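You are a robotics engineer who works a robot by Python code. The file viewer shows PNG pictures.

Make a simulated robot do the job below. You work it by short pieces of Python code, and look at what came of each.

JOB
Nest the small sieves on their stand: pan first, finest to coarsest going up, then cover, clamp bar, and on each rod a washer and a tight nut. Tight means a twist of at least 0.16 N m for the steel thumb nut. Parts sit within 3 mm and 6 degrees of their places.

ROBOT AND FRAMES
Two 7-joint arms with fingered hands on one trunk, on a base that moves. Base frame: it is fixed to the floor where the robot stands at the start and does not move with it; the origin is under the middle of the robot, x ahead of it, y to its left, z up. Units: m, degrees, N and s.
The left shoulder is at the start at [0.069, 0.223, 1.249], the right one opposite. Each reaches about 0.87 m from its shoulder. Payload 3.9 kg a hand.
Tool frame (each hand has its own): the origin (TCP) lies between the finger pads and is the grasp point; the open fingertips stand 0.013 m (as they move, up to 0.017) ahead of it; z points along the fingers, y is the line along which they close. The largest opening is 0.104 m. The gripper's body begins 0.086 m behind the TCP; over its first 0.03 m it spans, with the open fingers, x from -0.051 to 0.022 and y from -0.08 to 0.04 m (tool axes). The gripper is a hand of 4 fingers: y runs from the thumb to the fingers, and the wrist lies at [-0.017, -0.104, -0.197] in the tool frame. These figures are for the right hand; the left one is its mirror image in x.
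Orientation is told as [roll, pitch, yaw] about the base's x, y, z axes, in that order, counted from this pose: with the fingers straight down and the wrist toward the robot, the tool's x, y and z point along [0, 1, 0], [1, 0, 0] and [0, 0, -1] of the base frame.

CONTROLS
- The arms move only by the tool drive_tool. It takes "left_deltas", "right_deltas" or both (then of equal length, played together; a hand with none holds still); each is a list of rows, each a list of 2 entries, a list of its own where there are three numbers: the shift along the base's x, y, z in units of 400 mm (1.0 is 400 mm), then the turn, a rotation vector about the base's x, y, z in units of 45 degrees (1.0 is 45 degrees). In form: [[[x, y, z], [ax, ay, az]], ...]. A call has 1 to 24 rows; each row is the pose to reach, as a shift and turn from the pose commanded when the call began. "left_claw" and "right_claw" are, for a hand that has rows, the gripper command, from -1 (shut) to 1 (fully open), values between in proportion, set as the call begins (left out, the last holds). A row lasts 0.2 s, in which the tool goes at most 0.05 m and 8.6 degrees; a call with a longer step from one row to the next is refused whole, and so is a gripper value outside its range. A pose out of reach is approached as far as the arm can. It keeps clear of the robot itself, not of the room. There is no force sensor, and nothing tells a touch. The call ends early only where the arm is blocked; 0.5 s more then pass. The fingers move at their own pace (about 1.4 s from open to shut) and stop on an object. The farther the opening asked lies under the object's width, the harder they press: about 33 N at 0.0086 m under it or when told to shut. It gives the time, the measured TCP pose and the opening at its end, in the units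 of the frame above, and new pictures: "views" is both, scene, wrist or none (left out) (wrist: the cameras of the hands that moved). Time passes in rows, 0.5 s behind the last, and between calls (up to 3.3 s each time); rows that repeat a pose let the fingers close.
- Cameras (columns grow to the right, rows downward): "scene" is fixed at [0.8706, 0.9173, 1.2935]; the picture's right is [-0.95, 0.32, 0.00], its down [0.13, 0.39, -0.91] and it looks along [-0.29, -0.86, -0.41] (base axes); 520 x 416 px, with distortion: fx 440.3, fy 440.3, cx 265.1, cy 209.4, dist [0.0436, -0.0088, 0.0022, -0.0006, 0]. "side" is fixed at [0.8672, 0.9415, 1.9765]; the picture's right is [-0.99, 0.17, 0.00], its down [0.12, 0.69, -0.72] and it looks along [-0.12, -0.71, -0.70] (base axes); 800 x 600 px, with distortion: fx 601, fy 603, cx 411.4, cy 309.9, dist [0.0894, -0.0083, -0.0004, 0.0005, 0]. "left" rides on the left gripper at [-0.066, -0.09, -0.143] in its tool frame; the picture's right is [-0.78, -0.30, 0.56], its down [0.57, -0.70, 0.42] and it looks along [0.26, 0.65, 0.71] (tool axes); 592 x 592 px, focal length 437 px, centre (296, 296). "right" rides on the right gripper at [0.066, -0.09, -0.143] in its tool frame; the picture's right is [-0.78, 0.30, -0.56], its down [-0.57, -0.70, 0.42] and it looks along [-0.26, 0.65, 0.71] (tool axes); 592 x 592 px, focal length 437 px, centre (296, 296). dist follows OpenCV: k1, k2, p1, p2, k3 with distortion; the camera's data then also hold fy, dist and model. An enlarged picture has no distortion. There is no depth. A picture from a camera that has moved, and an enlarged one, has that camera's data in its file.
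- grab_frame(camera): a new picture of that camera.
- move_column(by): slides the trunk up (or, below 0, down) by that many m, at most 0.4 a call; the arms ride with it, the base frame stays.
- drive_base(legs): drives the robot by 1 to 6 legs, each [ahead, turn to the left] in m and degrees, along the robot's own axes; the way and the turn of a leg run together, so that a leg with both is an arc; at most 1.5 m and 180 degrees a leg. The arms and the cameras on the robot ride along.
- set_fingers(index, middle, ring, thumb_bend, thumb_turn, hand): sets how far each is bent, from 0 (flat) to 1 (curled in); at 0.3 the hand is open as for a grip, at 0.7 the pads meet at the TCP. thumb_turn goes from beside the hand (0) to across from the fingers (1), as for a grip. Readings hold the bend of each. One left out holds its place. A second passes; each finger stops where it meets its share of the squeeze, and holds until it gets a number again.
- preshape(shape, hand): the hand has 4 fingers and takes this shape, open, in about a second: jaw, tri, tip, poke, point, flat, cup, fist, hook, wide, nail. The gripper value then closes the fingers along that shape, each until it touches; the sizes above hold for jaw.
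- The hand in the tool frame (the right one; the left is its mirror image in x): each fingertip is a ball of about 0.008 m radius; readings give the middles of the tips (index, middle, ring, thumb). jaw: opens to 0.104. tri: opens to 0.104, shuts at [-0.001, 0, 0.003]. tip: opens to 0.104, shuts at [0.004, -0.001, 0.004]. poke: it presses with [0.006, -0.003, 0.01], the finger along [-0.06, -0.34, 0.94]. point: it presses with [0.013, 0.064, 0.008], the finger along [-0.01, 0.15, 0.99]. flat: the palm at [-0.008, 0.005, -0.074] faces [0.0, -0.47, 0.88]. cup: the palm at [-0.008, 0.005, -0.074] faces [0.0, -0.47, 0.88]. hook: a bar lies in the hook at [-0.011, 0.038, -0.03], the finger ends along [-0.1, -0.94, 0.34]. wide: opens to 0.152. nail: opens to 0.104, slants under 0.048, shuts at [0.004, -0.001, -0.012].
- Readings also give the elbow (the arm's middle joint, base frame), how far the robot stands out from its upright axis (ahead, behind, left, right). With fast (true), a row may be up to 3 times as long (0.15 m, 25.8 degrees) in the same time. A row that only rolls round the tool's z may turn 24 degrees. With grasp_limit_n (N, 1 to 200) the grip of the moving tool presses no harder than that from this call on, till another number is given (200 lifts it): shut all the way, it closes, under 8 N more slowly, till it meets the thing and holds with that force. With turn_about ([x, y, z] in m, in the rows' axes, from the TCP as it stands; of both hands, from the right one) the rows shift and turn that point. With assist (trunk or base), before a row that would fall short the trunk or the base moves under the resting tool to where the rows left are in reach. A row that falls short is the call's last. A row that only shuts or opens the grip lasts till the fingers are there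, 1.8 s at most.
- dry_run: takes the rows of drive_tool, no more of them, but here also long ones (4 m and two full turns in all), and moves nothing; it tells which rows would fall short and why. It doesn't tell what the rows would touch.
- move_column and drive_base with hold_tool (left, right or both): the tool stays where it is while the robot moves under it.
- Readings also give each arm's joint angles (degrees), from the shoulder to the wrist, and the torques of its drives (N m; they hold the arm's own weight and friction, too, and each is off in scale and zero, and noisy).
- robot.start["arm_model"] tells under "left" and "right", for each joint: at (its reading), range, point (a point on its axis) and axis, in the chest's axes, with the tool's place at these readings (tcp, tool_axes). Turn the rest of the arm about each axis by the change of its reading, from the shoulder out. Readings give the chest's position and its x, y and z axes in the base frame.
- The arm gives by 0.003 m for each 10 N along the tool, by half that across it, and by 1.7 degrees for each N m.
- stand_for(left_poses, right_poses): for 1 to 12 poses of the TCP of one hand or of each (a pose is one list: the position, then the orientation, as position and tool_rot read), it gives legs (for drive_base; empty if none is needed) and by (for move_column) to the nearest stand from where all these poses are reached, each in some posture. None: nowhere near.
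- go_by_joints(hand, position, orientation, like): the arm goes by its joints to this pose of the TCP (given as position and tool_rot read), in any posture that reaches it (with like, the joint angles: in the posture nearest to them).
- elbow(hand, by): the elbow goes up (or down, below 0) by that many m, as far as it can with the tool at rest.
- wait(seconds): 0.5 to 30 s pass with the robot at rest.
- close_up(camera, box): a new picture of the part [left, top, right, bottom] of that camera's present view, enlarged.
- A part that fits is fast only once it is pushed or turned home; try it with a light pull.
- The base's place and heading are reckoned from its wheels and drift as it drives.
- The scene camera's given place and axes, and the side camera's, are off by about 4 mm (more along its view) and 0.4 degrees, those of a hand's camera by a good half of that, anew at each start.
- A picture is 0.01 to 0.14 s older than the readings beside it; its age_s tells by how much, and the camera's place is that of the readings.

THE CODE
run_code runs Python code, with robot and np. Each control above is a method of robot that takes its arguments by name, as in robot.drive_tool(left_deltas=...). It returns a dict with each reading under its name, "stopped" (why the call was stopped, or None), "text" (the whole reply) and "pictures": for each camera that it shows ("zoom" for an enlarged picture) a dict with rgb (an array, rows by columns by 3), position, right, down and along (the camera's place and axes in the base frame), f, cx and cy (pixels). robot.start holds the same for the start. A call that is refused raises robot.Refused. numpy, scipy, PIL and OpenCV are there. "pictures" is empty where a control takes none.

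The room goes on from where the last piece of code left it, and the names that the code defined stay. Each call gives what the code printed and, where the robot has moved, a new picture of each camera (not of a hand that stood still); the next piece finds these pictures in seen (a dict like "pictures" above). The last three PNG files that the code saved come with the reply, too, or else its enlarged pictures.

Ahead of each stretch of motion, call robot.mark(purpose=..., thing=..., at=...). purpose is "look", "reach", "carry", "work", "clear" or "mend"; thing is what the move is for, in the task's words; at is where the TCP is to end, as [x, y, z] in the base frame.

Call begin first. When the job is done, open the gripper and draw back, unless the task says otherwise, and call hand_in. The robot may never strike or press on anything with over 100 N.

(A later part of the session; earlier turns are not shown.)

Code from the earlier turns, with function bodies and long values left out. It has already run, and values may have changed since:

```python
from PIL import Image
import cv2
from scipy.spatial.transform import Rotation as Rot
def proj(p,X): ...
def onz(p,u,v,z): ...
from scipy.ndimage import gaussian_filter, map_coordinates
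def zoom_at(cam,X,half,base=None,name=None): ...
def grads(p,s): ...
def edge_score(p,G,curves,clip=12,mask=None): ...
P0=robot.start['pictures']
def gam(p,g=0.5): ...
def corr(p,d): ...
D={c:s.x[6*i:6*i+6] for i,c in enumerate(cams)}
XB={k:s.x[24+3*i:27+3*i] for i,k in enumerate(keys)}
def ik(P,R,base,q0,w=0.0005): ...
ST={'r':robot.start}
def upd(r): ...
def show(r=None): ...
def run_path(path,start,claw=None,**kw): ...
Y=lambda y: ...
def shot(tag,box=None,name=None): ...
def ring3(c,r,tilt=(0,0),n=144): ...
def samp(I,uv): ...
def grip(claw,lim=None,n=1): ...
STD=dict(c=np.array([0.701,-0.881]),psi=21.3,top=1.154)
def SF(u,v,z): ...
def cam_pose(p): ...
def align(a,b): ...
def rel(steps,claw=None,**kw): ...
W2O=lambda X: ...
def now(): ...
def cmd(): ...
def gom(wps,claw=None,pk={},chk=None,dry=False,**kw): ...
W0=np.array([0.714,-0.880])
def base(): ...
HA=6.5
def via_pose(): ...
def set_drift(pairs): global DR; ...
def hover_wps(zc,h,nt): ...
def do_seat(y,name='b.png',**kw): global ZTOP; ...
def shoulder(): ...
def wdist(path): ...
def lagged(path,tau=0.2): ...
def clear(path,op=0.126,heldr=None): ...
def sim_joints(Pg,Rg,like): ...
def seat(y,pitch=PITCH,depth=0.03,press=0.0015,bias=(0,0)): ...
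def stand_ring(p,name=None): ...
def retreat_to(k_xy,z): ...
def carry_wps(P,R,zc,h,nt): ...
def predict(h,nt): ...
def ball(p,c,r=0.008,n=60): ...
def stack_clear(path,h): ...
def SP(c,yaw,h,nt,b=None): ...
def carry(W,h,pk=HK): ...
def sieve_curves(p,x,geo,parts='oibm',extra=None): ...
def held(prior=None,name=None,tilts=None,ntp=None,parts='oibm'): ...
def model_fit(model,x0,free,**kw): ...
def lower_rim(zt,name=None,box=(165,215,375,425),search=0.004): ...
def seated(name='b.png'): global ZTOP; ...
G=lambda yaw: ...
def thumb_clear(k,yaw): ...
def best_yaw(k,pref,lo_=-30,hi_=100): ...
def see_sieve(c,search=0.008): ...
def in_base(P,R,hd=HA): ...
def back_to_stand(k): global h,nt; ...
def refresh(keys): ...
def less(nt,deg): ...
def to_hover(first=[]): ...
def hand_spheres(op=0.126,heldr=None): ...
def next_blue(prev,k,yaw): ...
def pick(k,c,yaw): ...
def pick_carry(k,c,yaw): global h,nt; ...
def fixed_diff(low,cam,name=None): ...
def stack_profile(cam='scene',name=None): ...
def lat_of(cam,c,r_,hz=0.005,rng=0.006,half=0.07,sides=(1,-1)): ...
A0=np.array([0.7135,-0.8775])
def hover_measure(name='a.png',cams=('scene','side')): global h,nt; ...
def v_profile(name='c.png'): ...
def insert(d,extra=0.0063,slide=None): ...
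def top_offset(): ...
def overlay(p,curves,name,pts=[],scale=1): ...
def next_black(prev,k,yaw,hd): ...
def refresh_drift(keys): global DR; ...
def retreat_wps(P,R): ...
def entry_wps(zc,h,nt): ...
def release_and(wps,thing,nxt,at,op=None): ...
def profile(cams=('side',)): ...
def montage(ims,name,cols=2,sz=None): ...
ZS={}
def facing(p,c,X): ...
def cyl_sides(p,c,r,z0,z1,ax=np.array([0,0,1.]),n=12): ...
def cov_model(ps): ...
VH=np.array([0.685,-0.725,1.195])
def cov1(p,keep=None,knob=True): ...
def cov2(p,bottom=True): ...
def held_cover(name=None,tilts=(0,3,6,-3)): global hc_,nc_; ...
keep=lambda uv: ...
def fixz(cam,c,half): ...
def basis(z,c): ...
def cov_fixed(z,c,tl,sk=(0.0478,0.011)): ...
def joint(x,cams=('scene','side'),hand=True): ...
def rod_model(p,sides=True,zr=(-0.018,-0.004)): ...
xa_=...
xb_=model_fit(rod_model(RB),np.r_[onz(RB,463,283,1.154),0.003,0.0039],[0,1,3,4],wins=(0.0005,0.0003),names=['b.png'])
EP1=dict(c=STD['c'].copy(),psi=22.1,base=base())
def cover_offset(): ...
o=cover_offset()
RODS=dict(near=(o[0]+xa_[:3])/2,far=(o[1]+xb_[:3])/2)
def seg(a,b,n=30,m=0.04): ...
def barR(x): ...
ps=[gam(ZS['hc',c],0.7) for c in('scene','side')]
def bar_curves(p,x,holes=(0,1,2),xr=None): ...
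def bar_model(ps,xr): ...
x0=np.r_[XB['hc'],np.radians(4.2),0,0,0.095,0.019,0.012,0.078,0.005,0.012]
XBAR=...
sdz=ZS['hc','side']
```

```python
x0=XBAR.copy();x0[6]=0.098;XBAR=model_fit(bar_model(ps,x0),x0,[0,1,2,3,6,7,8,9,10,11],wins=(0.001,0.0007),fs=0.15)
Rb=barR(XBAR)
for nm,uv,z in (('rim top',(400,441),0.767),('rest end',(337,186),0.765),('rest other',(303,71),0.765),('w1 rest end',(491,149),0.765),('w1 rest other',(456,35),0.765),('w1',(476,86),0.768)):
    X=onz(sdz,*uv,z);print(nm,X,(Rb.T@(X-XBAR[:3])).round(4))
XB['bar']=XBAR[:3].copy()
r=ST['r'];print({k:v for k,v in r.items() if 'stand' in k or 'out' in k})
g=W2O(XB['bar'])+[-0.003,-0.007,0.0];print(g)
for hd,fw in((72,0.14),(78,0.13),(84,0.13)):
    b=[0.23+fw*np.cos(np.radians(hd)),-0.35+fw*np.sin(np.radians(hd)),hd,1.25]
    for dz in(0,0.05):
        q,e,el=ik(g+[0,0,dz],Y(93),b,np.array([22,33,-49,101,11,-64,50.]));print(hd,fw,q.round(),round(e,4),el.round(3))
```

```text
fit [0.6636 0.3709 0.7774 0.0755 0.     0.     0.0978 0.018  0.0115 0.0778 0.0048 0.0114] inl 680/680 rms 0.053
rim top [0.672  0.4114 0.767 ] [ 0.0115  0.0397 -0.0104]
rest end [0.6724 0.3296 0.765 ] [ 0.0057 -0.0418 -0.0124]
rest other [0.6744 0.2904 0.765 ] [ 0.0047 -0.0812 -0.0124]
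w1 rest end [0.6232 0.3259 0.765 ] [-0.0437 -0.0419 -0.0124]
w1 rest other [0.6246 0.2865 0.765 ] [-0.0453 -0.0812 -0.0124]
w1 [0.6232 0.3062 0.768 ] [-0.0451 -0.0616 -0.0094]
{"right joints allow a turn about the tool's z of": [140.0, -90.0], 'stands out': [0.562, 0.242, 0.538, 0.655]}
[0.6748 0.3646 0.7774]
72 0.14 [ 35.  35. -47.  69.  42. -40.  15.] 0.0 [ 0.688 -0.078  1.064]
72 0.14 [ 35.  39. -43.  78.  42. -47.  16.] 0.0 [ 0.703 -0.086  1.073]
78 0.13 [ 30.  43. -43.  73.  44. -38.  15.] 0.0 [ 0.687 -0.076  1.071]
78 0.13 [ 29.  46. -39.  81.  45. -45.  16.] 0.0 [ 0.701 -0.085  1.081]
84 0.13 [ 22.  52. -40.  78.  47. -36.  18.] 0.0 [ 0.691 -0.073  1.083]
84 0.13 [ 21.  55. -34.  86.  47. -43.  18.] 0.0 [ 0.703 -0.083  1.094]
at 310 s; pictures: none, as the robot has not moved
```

```python
def to_tray(hd,fw):
    legs=[[0,float((hd-base()[2])/0.972)]]+([[float(fw),0]] if fw else [])
    r=upd(robot.drive_base(legs=legs));return r
def from_tray(fw,hd=HA):
    legs=([[-float(fw),0]] if fw else [])+[[0,float((hd-base()[2])/0.972)]]
    return upd(robot.drive_base(legs=legs))
P,R=cmd();g=W2O(XB['bar'])+[-0.003,-0.007,0.0]
W=[(P+[0,0,0.06],R,0.025),(SF(-0.01,0.06,1.197),Y(22),0.04),(VH,Y(25))]
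release_and(W,'cover','clamp bar',g,op=0.044);show()
assert not ST['r'].get('stopped')
to_tray(75,0.14);show()
assert not ST['r'].get('stopped')
gom([(g+[0.01,-0.04,0.11],Y(93),0.05),(g+[0,0,0.045],Y(93))],pk=dict(v=0.048));show();print(ST['r']['right_fingertips'])
p=shot('bar',None,'a.png')
```

```text
rod clearance 0.0313 lagged 0.027 min wrist dist 0.38
opened 0.0434
t 314.0 pos [0.6845, -0.7244, 1.1938] rot [0.1, 0.0, 24.9] open 0.0428 base [0.2269, -0.3495, 4.7] chest z 1.2508
  q [-6.5, 66.9, 43.8, 129.0, 88.8, -95.7, 6.0] elbow [0.3407, -0.8408, 1.1565] bend [0.53, 0.53, 0.53, 0.54, 1.0]
t 318.7 pos [0.7382, 0.1183, 1.196] rot [0.0, -0.1, 98.9] open 0.0428 base [0.2556, -0.2124, 78.9] chest z 1.2521
  q [-6.5, 66.9, 43.8, 129.0, 88.9, -95.7, 6.0] elbow [0.7557, -0.2423, 1.1566] bend [0.53, 0.53, 0.53, 0.54, 1.0]
t 321.4 pos [0.6766, 0.3625, 0.8215] rot [0.1, 0.0, 93.3] open 0.0428 base [0.2556, -0.2124, 78.9] chest z 1.2508
  q [22.5, 41.6, -28.7, 82.8, 41.0, -49.6, 10.4] elbow [0.686, -0.089, 1.0571] bend [0.53, 0.53, 0.53, 0.54, 1.0]
[[0.009, 0.0292, 0.0037], [-0.0111, 0.0297, 0.0037], [-0.0315, 0.03, 0.0001], [0.0, -0.031, 0.0034]]
at 321 s; pictures: scene, right, left, side, a.png
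```

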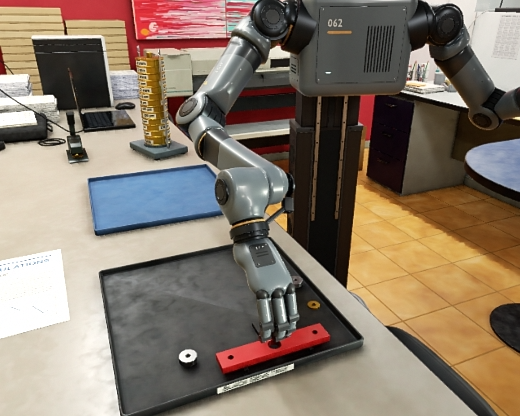

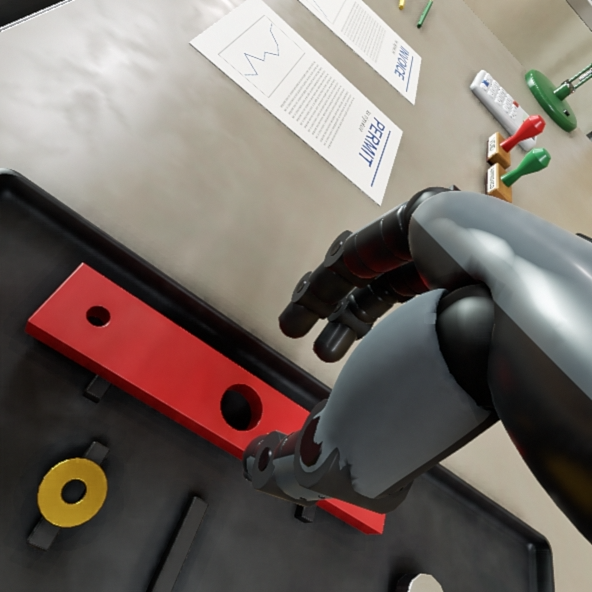

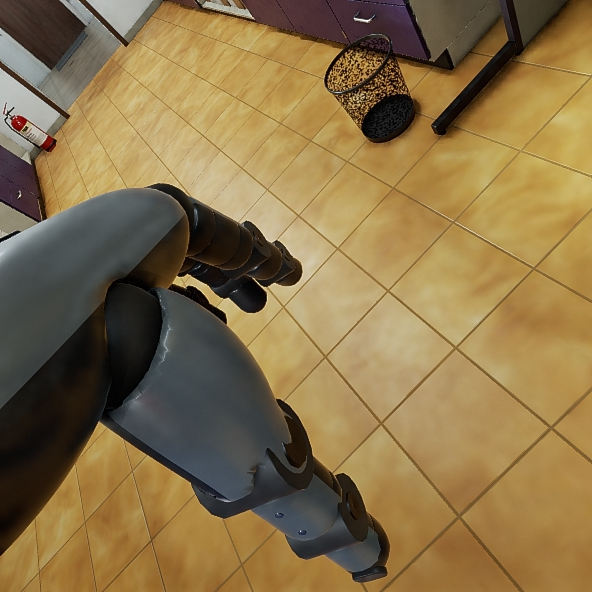

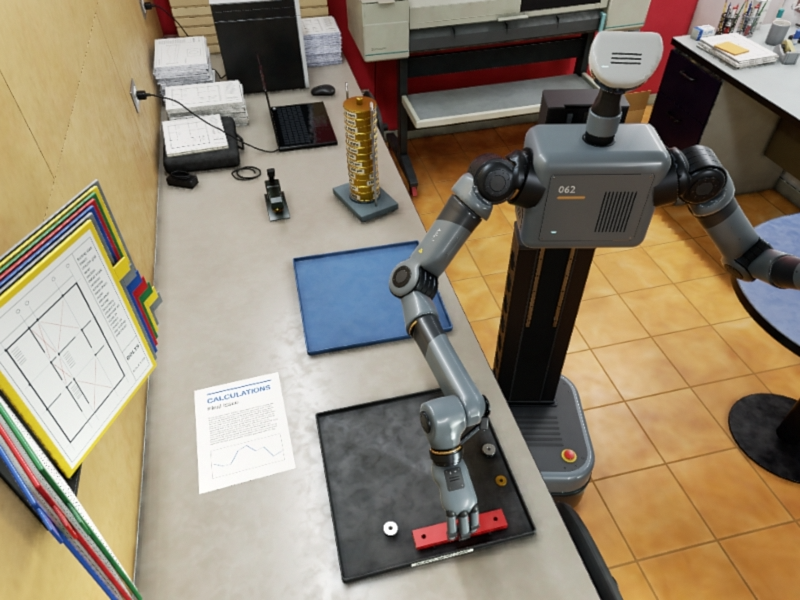

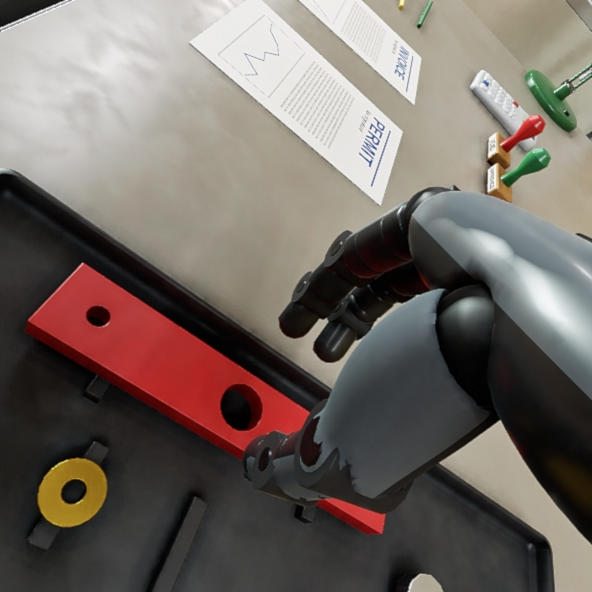

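```python
def redness(p):
    I=gaussian_filter(p['rgb'].astype(float),(0.8,0.8,0));return ((I[...,0]>1.9*I[...,1]+8)&(I[...,0]>1.6*I[...,2]+8)&(I[...,0]>45)).astype(float)
def bar_hand(ps,xr,holes=(0,1,2)):
    KS=[]
    for p in ps:
        rm=cv2.dilate(redness(p),np.ones((1,1)));H,W=rm.shape;ks=[]
        for X,cl,k in bar_curves(p,xr,holes,xr):
            uv=proj(p,X);t=np.gradient(uv,axis=0);n=np.c_[t[:,1],-t[:,0]];n/=np.linalg.norm(n,axis=1)[:,None];s=0.0022*p['f']/((X-p['position'])@p['along']);n=n*s[:,None]
            ins=(uv[:,0]>8)&(uv[:,0]<W-8)&(uv[:,1]>8)&(uv[:,1]<H-8)
            ks.append(ins&((samp(rm,uv+n)>0.5)|(samp(rm,uv-n)>0.5)))
        KS.append(ks)
    return lambda x:[(p,X,(lambda uv,X,k=kk:k),cl) for p,ks in zip(ps,KS) for (X,cl,k),kk in zip(bar_curves(p,x,holes,xr),ks) if kk.sum()>2]
pf=shot('bar');a=onz(pf,98,316,0.7775);b=onz(pf,241,407,0.7775);print(a,b,np.linalg.norm(a-b))
pz=[shot('bar',[15,245,275,505]),shot('bar',[230,385,400,555])]
x0=XBAR.copy();x0[:3]=b;x0[3]=np.arctan2(*(b-a)[1::-1])
xb=model_fit(bar_hand(pz,x0),x0,[0,1,2,3],wins=(0.0015,0.001));xb=model_fit(bar_hand(pz,xb),xb,[0,1,2,3,4,5,6,7,8,10,11],wins=(0.0008,0.0005),names=['a.png','b.png']);print(np.degrees(xb[3:6]))
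xb0=XBAR.copy();xb0[:4]=xb[:4];xb0=model_fit(bar_hand(pz,xb),xb0,[0,1,2,3],wins=(0.0008,0.0005));print(np.degrees(xb0[3]),now()[0],cmd()[0])
TRAYB=dict(full=pf,w1=shot('w1',[15,430,135,550]),bar=xb0.copy(),tool=now())
```

```text
[0.5984 0.3591 0.7775] [0.6757 0.3626 0.7775] 0.07735053065270392
fit [0.6763 0.3633 0.7767 0.0487 0.     0.     0.0978 0.018  0.0115 0.0778 0.0048 0.0114] inl 248/259 rms 0.082
fit [ 0.6762  0.3632  0.777   0.0473 -0.0025 -0.0034  0.0977  0.018   0.0116  0.0778  0.0049  0.0114] inl 255/256 rms 0.048
[ 2.7079 -0.1449 -0.1932]
fit [0.6762 0.3633 0.7768 0.0487 0.     0.     0.0978 0.018  0.0115 0.0778 0.0048 0.0114] inl 254/256 rms 0.071
2.7920755471378835 [0.6762 0.3617 0.822 ] [0.6747 0.3643 0.822 ]
at 321 s; pictures: scene, side, a.png, b.png
```

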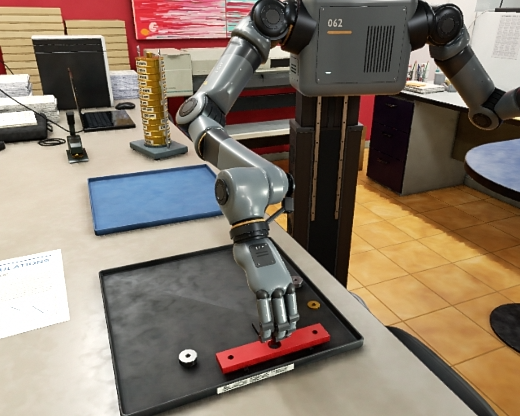

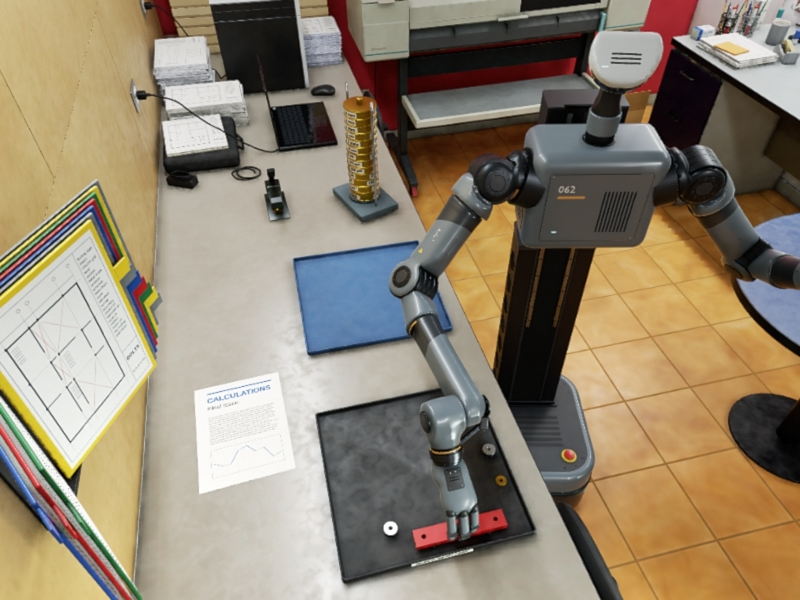

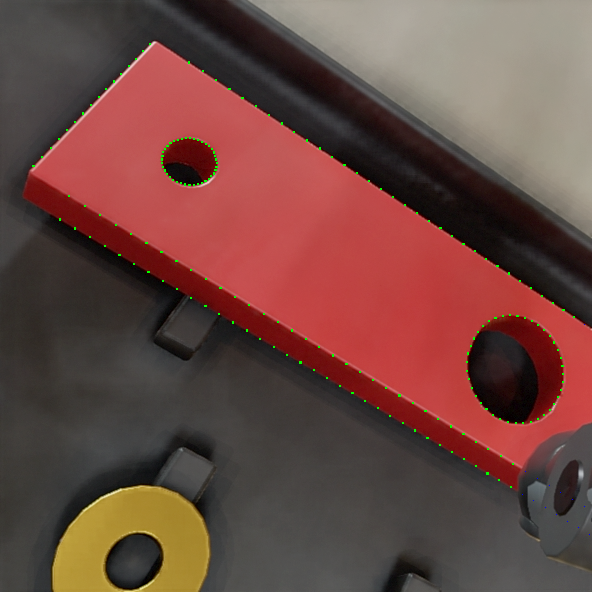

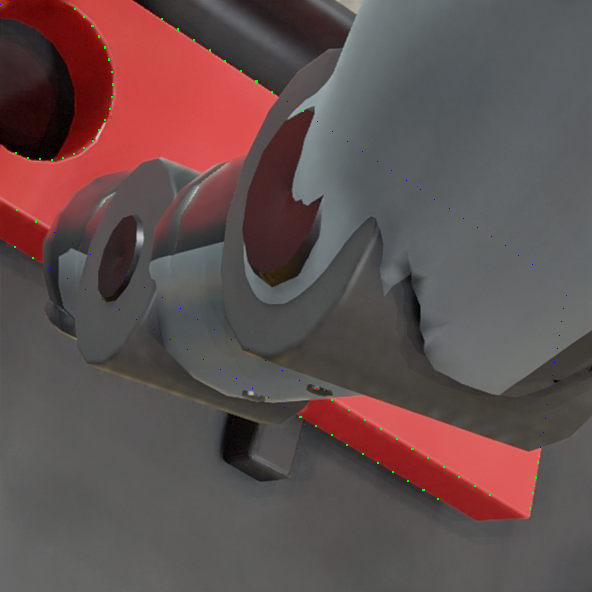

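```python
r=upd(robot.preshape(shape='tri',hand='right'));print(r['right_fingertips'],r['right_opening'],r['right_bend'])
cj=lambda o:o/0.104*2-1
HB=np.array([-0.0028,-0.0008,-0.0041]);yawb=90+np.degrees(xb0[3])
off=0.5*(cmd()[0]-now()[0]);off[2]*=0.5
gp=xb0[:3]-Y(yawb)@HB+off;print(gp,off)
P,R=cmd();st=(P,R)
path=[(P+(np.r_[gp[:2],P[2]]-P)*a+[0,0,(gp[2]-P[2])*b],Y(yawb)) for a,b in((0.5,0.04),(1,0.14),(1,0.3),(1,0.5),(1,0.7),(1,0.88),(1,1))]
r=run_path(path,st,cj(0.045));show();print(r['right_fingertips'])
pz=[shot('bar',[15,200,305,490],'a.png'),shot('bar',[250,360,440,550],'b.png')]
x0=xb0.copy();xb1=model_fit(bar_hand(pz,x0),x0,[0,1,2,3],wins=(0.002,0.001,0.0005));P,R=now();print(R.T@(xb1[:3]-P),np.degrees(xb1[3]))
zoom_at('scene',XB['bar'],0.04,corr(P0['scene'],D['scene']),'c.png');
```

```text
[[0.0121, 0.0596, 0.0033], [-0.011, 0.0593, 0.0037], [-0.0301, -0.0076, -0.0494], [-0.0003, -0.0602, 0.001]] 0.097 [0.3, 0.3, 0.92, 0.34, 0.98]
[0.6728 0.3653 0.7727] [-0.0006  0.0013  0.    ]
t 324.5 pos [0.6726, 0.3649, 0.7727] rot [0.0, -0.1, 92.6] open 0.0432 base [0.2556, -0.2124, 78.9] chest z 1.2508
  q [23.2, 37.1, -31.0, 74.1, 38.9, -43.2, 8.9] elbow [0.6664, -0.0811, 1.0438] bend [0.53, 0.54, 0.95, 0.53, 1.0]
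[[0.0095, 0.0297, 0.0043], [-0.0114, 0.0281, 0.0038], [-0.0299, -0.0069, -0.0539], [-0.0003, -0.0306, 0.0024]]
fit [0.6773 0.3628 0.7766 0.0498 0.     0.     0.0978 0.018  0.0115 0.0778 0.0048 0.0114] inl 222/231 rms 0.079
[-0.0037 -0.0015 -0.0031] 2.8517684129178296
at 324 s; pictures: scene, right, side, a.png, b.png, c.png
```

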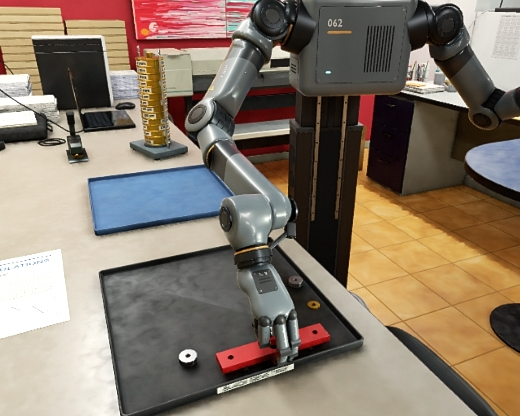

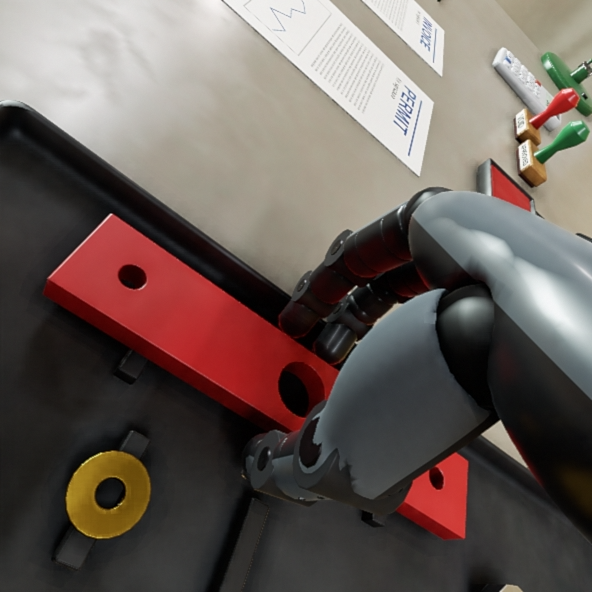

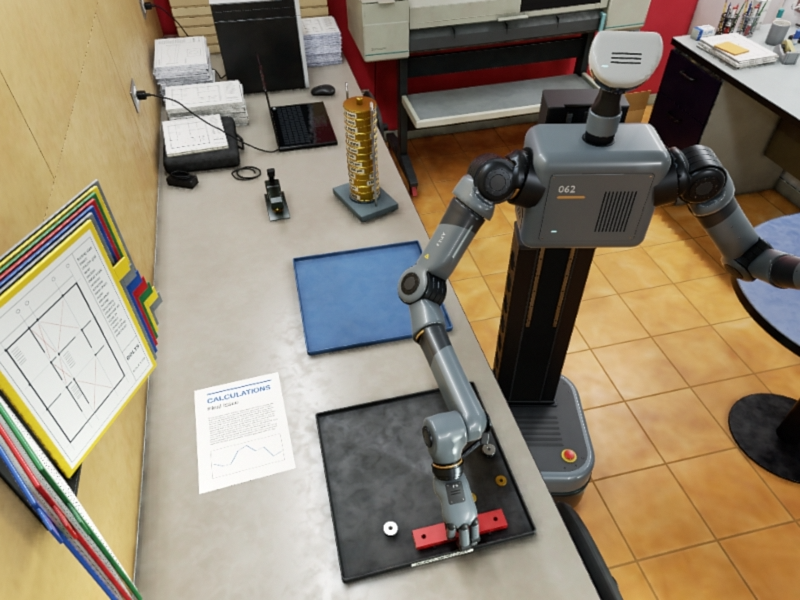

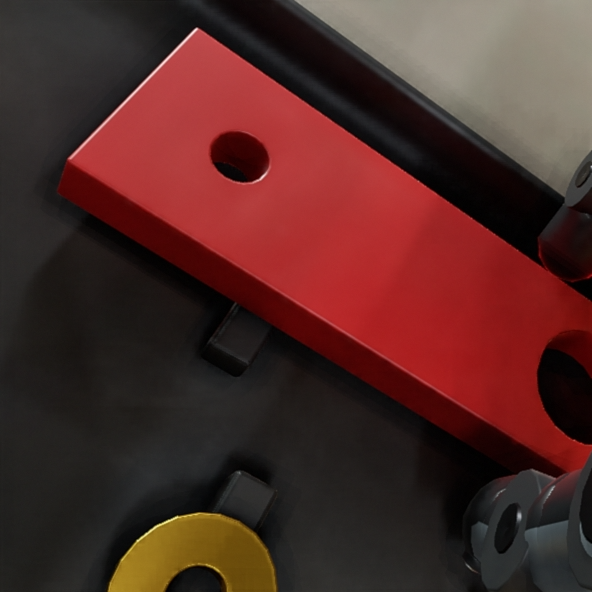

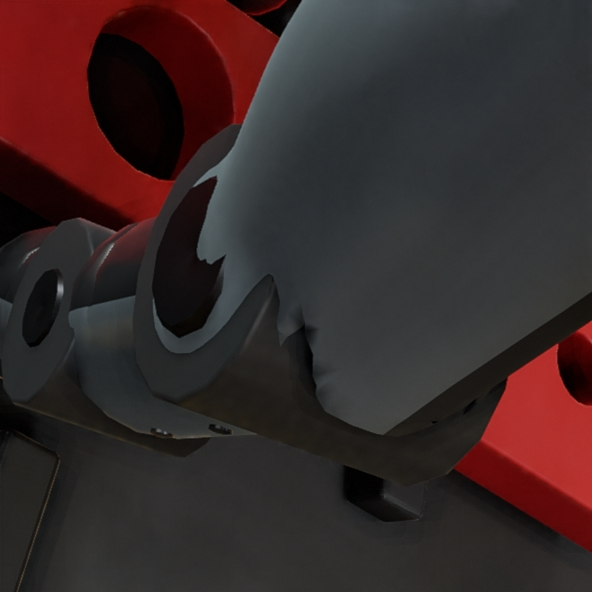

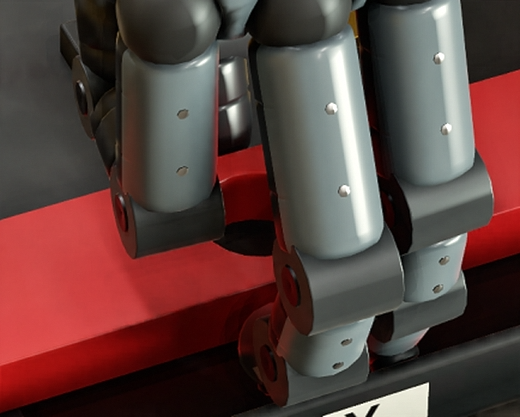

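```python
r=grip(-1,28,n=3);show();print(r['right_fingertips'])
P,R=now();hb_=R.T@(xb1[:3]-P);Rb_=R.T@barR(xb1)
def held_bar(names=None,wins=(0.002,0.001)):
    global hb_,Rb_
    pz=[shot('bar',[35,195,335,495]),shot('bar',[375,435,495,555])];P,R=cam_pose(pz[0]);Rw=R@Rb_
    tl=Rot.from_matrix(align([0,0,1],Rw[:,2])).as_rotvec();Rz=Rot.from_rotvec(tl).as_matrix().T@Rw
    x=XBAR.copy();x[:3]=P+R@hb_;x[3]=np.arctan2(Rz[1,0],Rz[0,0]);x[4:6]=tl[:2]
    x=model_fit(bar_hand(pz,x),x,[0,1,2,3,4,5],wins=wins,quiet=True);x=model_fit(bar_hand(pz,x),x,[0,1,2,3,4,5],wins=(0.001,0.0006,0.0004),names=names)
    hb_=R.T@(x[:3]-P);Rb_=R.T@barR(x);held_bar.p=pz
    print('bar in tool',hb_,'long axis',Rb_[:,0],'normal',Rb_[:,2],'yaw, tilt',np.degrees(x[3:6]).round(2));return x
x=held_bar(['a.png','b.png'])
```

```text
t 326.0 pos [0.673, 0.3653, 0.7717] rot [0.0, 0.0, 92.7] open 0.0277 base [0.2556, -0.2124, 78.9] chest z 1.251
  q [23.2, 37.0, -31.1, 73.9, 39.0, -43.1, 8.8] elbow [0.6647, -0.0792, 1.0448] bend [0.59, 0.59, 0.99, 0.6, 1.0]
[[0.0092, 0.022, 0.0043], [-0.0109, 0.0218, 0.0038], [-0.0299, -0.007, -0.0593], [-0.0002, -0.0239, 0.0037]]
fit [ 0.6765  0.3636  0.7765  0.0381 -0.0053 -0.0033  0.0978  0.018   0.0115  0.0778  0.0048  0.0114] inl 246/249 rms 0.056
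bar in tool [-0.0034 -0.0014 -0.0054] long axis [-1.     -0.0079 -0.0044] normal [ 0.0044  0.0043 -1.    ] yaw, tilt [ 2.18 -0.3  -0.19]
at 326 s; pictures: scene, right, side, a.png, b.png
```

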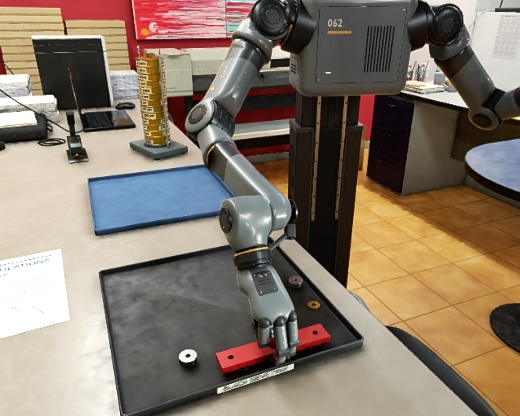

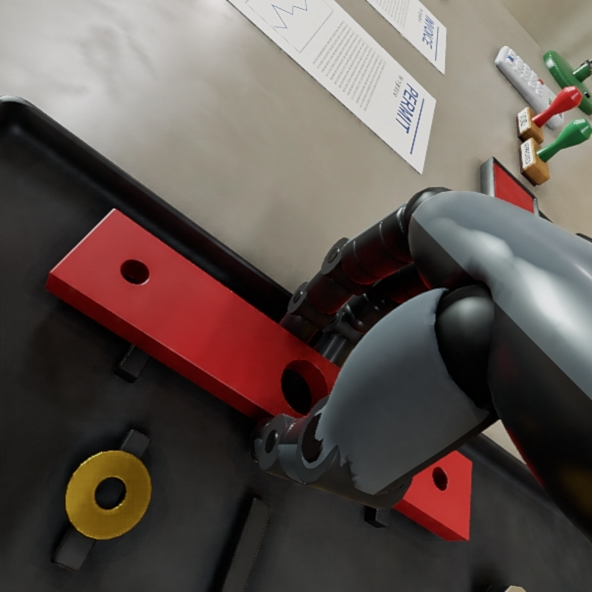

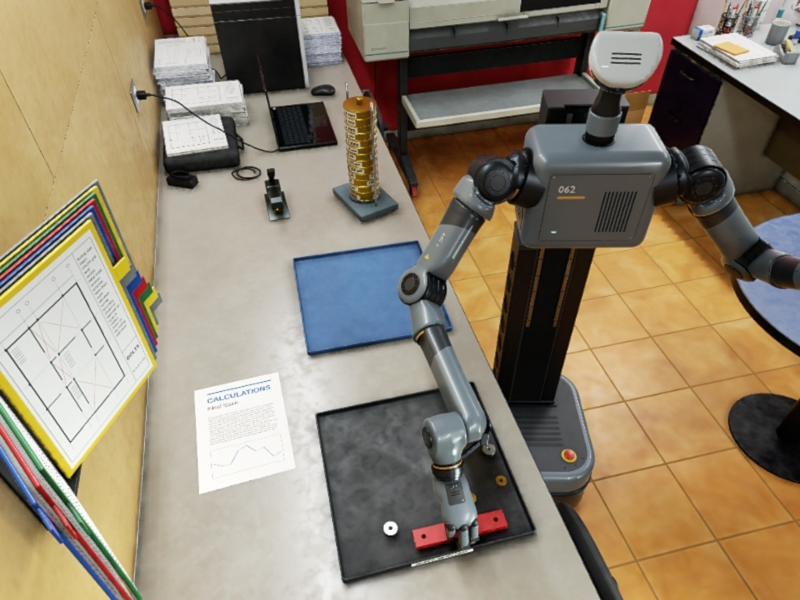

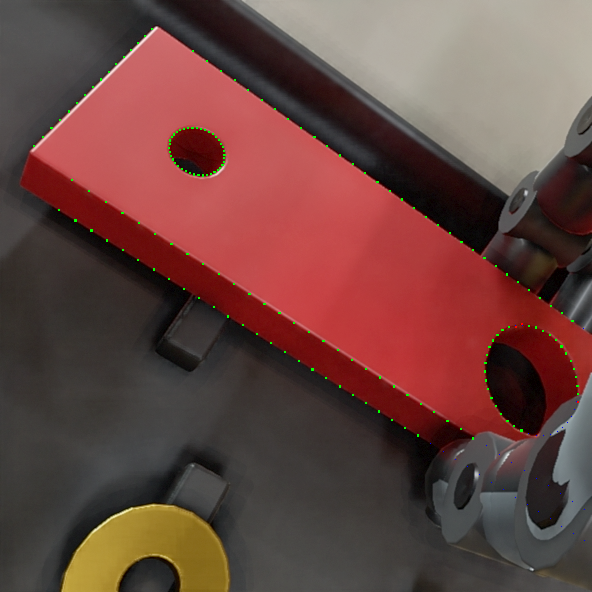

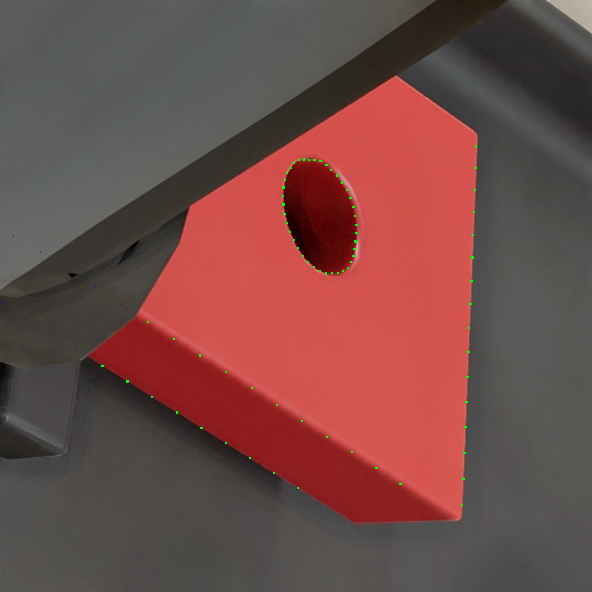

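```python
B0=np.array([0.227,-0.351,0])
def in_base2(P,R,hd=5.0):
    b=base();Rz=Rot.from_euler('z',b[2]-hd,degrees=True).as_matrix()
    return (Rz@(np.array(P)-B0)+np.r_[b[:2],0],Rz@R)
robot.mark(purpose='carry',thing='clamp bar',at=list(map(float,SF(0,0,1.124))))
P,R=cmd()
gom([(P+[0,0,0.075],R,0.04),in_base2(VH,Y(22))],pk=dict(startv=0.2,v=0.044));show();print(ST['r']['right_fingertips'])
assert not ST['r'].get('stopped') and ST['r']['right_opening']>0.02
x=held_bar()
assert np.degrees(np.linalg.norm(x[4:6]))<6
from_tray(0.14);show();print(ST['r']['right_fingertips'])
x=held_bar(['a.png','b.png'])
```

```text
t 329.5 pos [0.7431, 0.124, 1.1955] rot [-0.2, -0.2, 96.0] open 0.027 base [0.2556, -0.2124, 78.9] chest z 1.251
  q [-6.4, 67.2, 43.3, 129.3, 86.7, -95.4, 8.4] elbow [0.7575, -0.2389, 1.158] bend [0.59, 0.59, 1.0, 0.6, 1.0]
[[0.0092, 0.022, 0.0043], [-0.0109, 0.0218, 0.0038], [-0.0305, -0.0039, -0.065], [-0.0002, -0.0239, 0.0037]]
fit [ 0.7476  0.1229  1.1998  0.0939 -0.0087 -0.0216  0.0978  0.018   0.0115  0.0778  0.0048  0.0114] inl 243/250 rms 0.080
bar in tool [-0.0037 -0.0012 -0.0048] long axis [-0.9998 -0.0101 -0.0154] normal [ 0.0153  0.0141 -0.9998] yaw, tilt [ 5.38 -0.5  -1.24]
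t 334.2 pos [0.6712, -0.746, 1.195] rot [0.0, -0.2, 19.4] open 0.0266 base [0.2255, -0.3483, 2.6] chest z 1.2505
  q [-6.4, 67.2, 43.1, 129.3, 86.9, -95.4, 8.7] elbow [0.319, -0.8451, 1.1574] bend [0.59, 0.6, 1.0, 0.6, 1.0]
[[0.0092, 0.022, 0.0043], [-0.0109, 0.0218, 0.0038], [-0.0305, -0.0039, -0.065], [0.0017, -0.0244, 0.0036]]
fit [ 0.6718 -0.7502  1.2005 -1.263  -0.0202  0.0093  0.0978  0.018   0.0115  0.0778  0.0048  0.0114] inl 218/225 rms 0.092
bar in tool [-0.0037 -0.0013 -0.0049] long axis [-0.9994 -0.0294 -0.0156] normal [ 0.0151  0.0143 -0.9998] yaw, tilt [-72.36  -1.16   0.53]
at 334 s; pictures: scene, right, left, side, a.png, b.png
```

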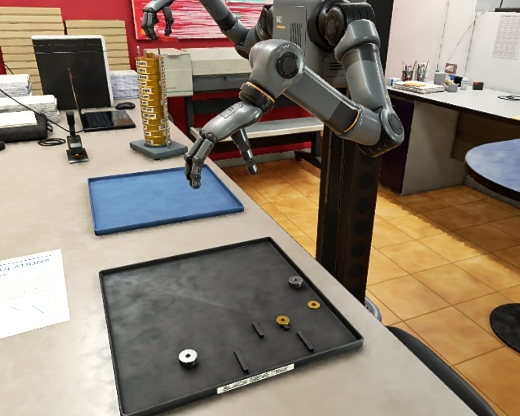

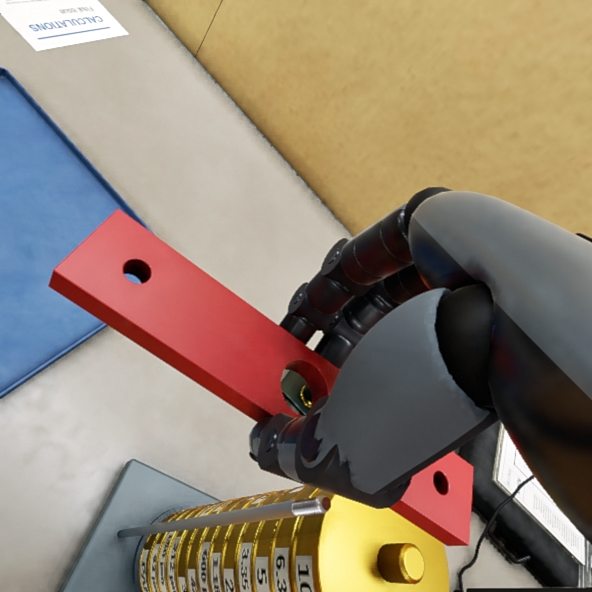

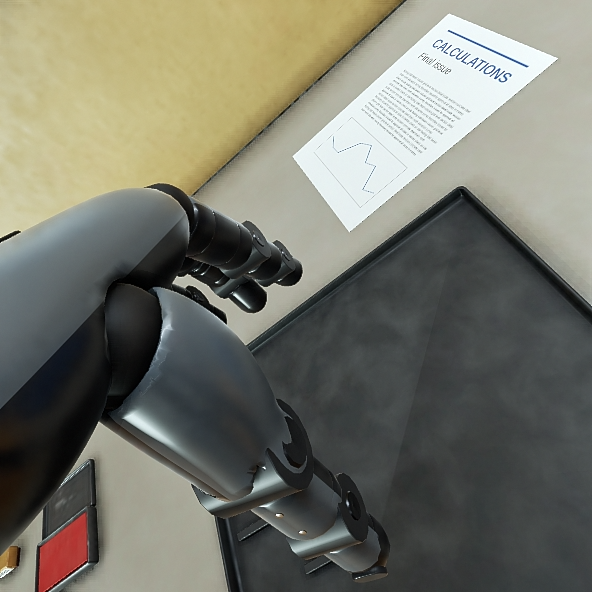

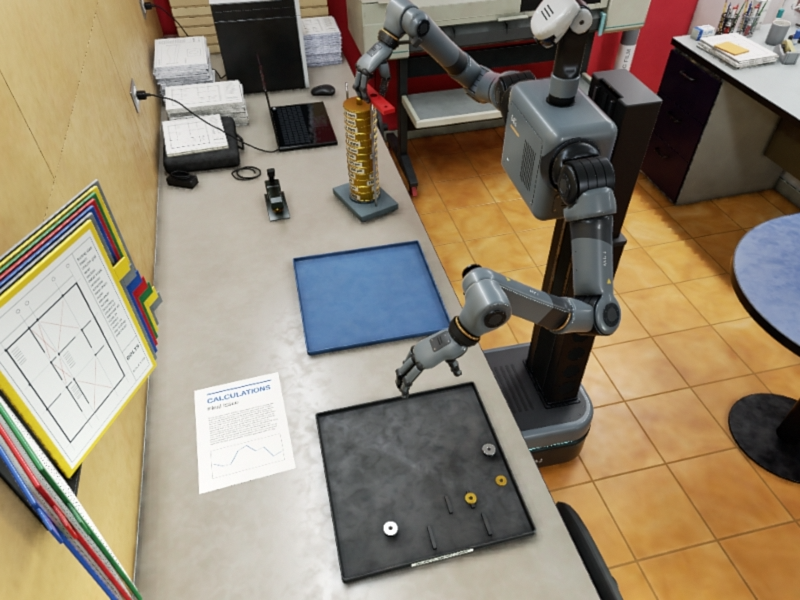

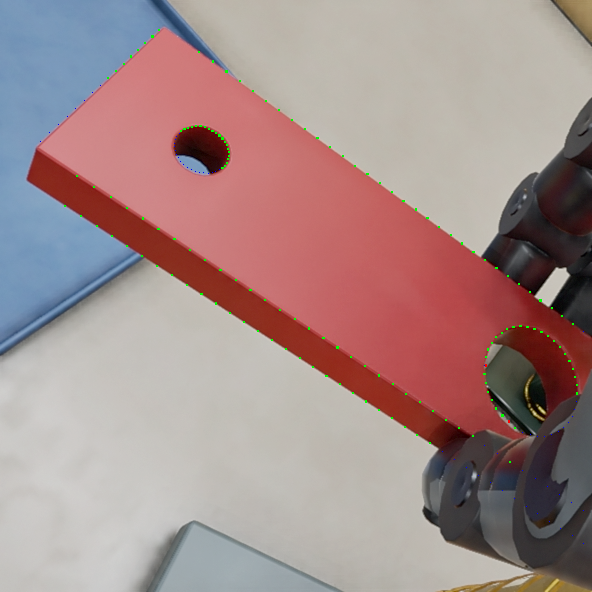

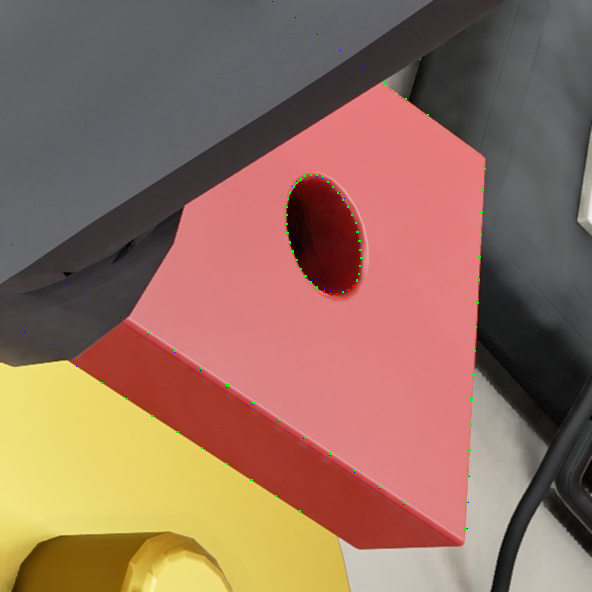

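```python
def find_rod(p,c0,rng=0.003,step=0.0003,name=None,free=(0,1)):
    Gd=grads(p,1.5 if step<0.0005 else 2.5);g=np.arange(-rng,rng+1e-6,step);cur=[ring3(c0,0.003,n=40)]+cyl_sides(p,c0,0.0039,-0.018,-0.004)
    s,a,b=max((edge_score(p,Gd,[X+[a,b,0] for X in cur]),a,b) for a in g for b in g)
    return model_fit(rod_model(p),np.r_[c0+[a,b,0],0.003,0.0039],list(free),wins=(0.0006,0.0003),names=[name] if name else None)[:3]
def knob_model(p):
    def m(x):
        c=x[:3];X=ring3(c,0.0098,n=48);f2=facing(p,c,X);M=[(p,X,lambda uv,X,k=f2>0.1:k,True)]
        for X in cyl_sides(p,c,0.0098,0.002,0.015):M.append((p,X,None,False))
        M.append((p,ring3(c+[0,0,0.0192],0.0079,n=48),None,True));return M
    return m
pf=shot('st');pr=shot('rod',[265,455,365,555]);pk_=shot('knob',[355,492,455,592])
rn=find_rod(pr,onz(pf,327,502,1.154),0.002,name='a.png')
k0=onz(pf,412,557,1.1165+0.0192)-[0,0,0.0192]
kn=model_fit(knob_model(pk_),k0,[0,1],wins=(0.002,0.001,0.0005),names=['b.png']);print(rn,kn,rn-RODS['near'],np.linalg.norm((rn-kn)[:2]))
mid=kn[:2]+[0.0014,-0.0002];dv=rn[:2]-mid;print(mid,np.linalg.norm(dv),np.degrees(np.arctan2(-dv[0],dv[1])))
```

```text
fit [ 0.673  -0.8077  1.154   0.003   0.0039] inl 71/72 rms 0.074
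fit [ 0.703  -0.8789  1.1165] inl 33/49 rms 0.131
[ 0.673  -0.8077  1.154 ] [ 0.703  -0.8789  1.1165] [ 0.0007 -0.0003  0.    ] 0.07728086825373645
[ 0.7044 -0.8791] 0.07801892010245864 23.772457519473974
at 334 s; pictures: a.png, b.png
```

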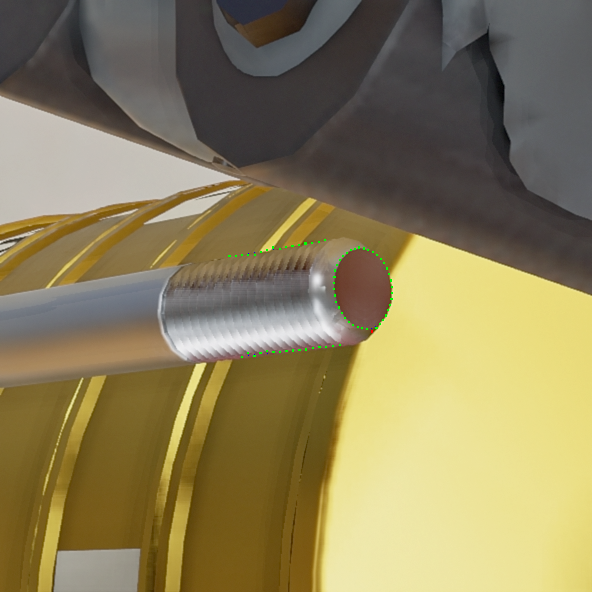

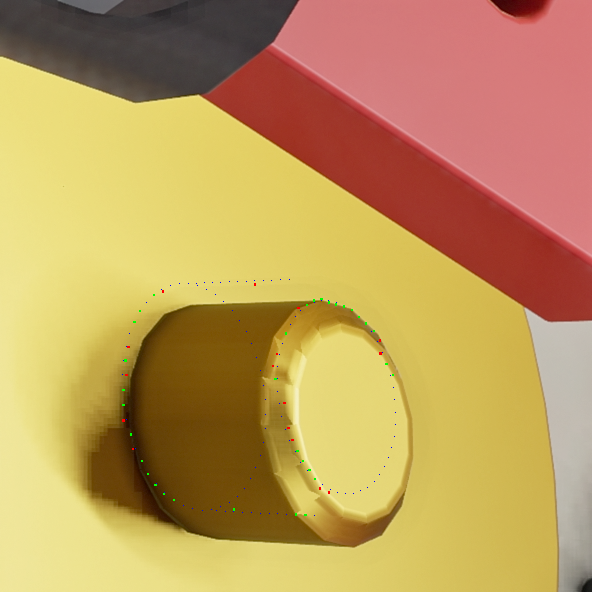

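```python
k0=onz(pk_,352,420,1.1165+0.0192)-[0,0,0.0192]
kn=model_fit(knob_model(pk_),k0,[0,1],wins=(0.001,0.0005));print(kn,np.linalg.norm((rn-kn)[:2]))
mid=kn[:2]+[0.0014,-0.0002];dv=rn[:2]-mid;ps_=np.degrees(np.arctan2(-dv[0],dv[1]));print(mid,np.linalg.norm(dv),ps_)
assert abs(ps_-22.1)<1.3
STD['psi']=22.1+0.3*(ps_-22.1);U=SF(1,0,0)-SF(0,0,0);V=SF(0,1,0)-SF(0,0,0);STD['c']=0.5*mid+0.5*(rn-V*0.0779)[:2];print(STD)
def bar_pose(c,psi):
    Rw=Rot.from_euler('z',psi-90,degrees=True).as_matrix();R=Rot.from_matrix(Rw@Rb_.T).as_matrix();return np.array(c)-R@hb_,R
Ph,Rh=bar_pose(SF(0,0,1.154+0.0118+0.010),STD['psi']);print(Ph,Rot.from_matrix(Rh@Y(22).T).as_rotvec(degrees=True))
# fingertips reach 6 mm under the bar: stay high until they are past the near rod
W=[(np.r_[Ph[:2]+V[:2]*0.025,1.193],Rh,0.02),(Ph,Rh)]
gom(W,pk=dict(v=0.03,startv=0.3,slow=(0.007,0.22),endv=0.3),chk=(0.036,None,0.012));show();print(ST['r']['right_fingertips'])
x=held_bar()
zoom_at('scene',np.r_[W0,1.15],0.065,corr(P0['scene'],D['scene']),'a.png');zoom_at('side',np.r_[W0,1.15],0.075,corr(P0['side'],D['side']),'b.png');
```

```text
fit [ 0.7025 -0.8811  1.1165] inl 64/84 rms 0.113
[ 0.7025 -0.8811  1.1165] 0.07909874294768456
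[ 0.7039 -0.8813] 0.0798159424888088 22.78166004220847
{'c': array([ 0.7032, -0.8805]), 'psi': np.float64(22.304498012662542), 'top': 1.154}
[ 0.7029 -0.8765  1.171 ] [ 1.1185 -0.4147  1.997 ]
rod clearance 0.0258 lagged 0.0258 min wrist dist 0.38
t 337.0 pos [0.7028, -0.8748, 1.1718] rot [0.8, -0.7, 24.0] open 0.0265 base [0.2255, -0.3483, 2.6] chest z 1.2505
  q [-1.9, 69.3, 40.4, 102.2, 88.3, -94.9, -17.8] elbow [0.3355, -0.851, 1.1681] bend [0.59, 0.59, 1.0, 0.6, 1.0]
[[0.0092, 0.022, 0.0043], [-0.0109, 0.0218, 0.0038], [-0.0305, -0.0039, -0.065], [-0.001, -0.0242, 0.0027]]
fit [ 0.7044 -0.8802  1.1747 -1.1571  0.0084 -0.0012  0.0978  0.018   0.0115  0.0778  0.0048  0.0114] inl 221/227 rms 0.097
bar in tool [-0.0043 -0.001  -0.0044] long axis [-1.     -0.0059 -0.0065] normal [ 0.0065  0.0078 -0.9999] yaw, tilt [-66.3    0.48  -0.07]
at 337 s; pictures: scene, right, side, a.png, b.png
```

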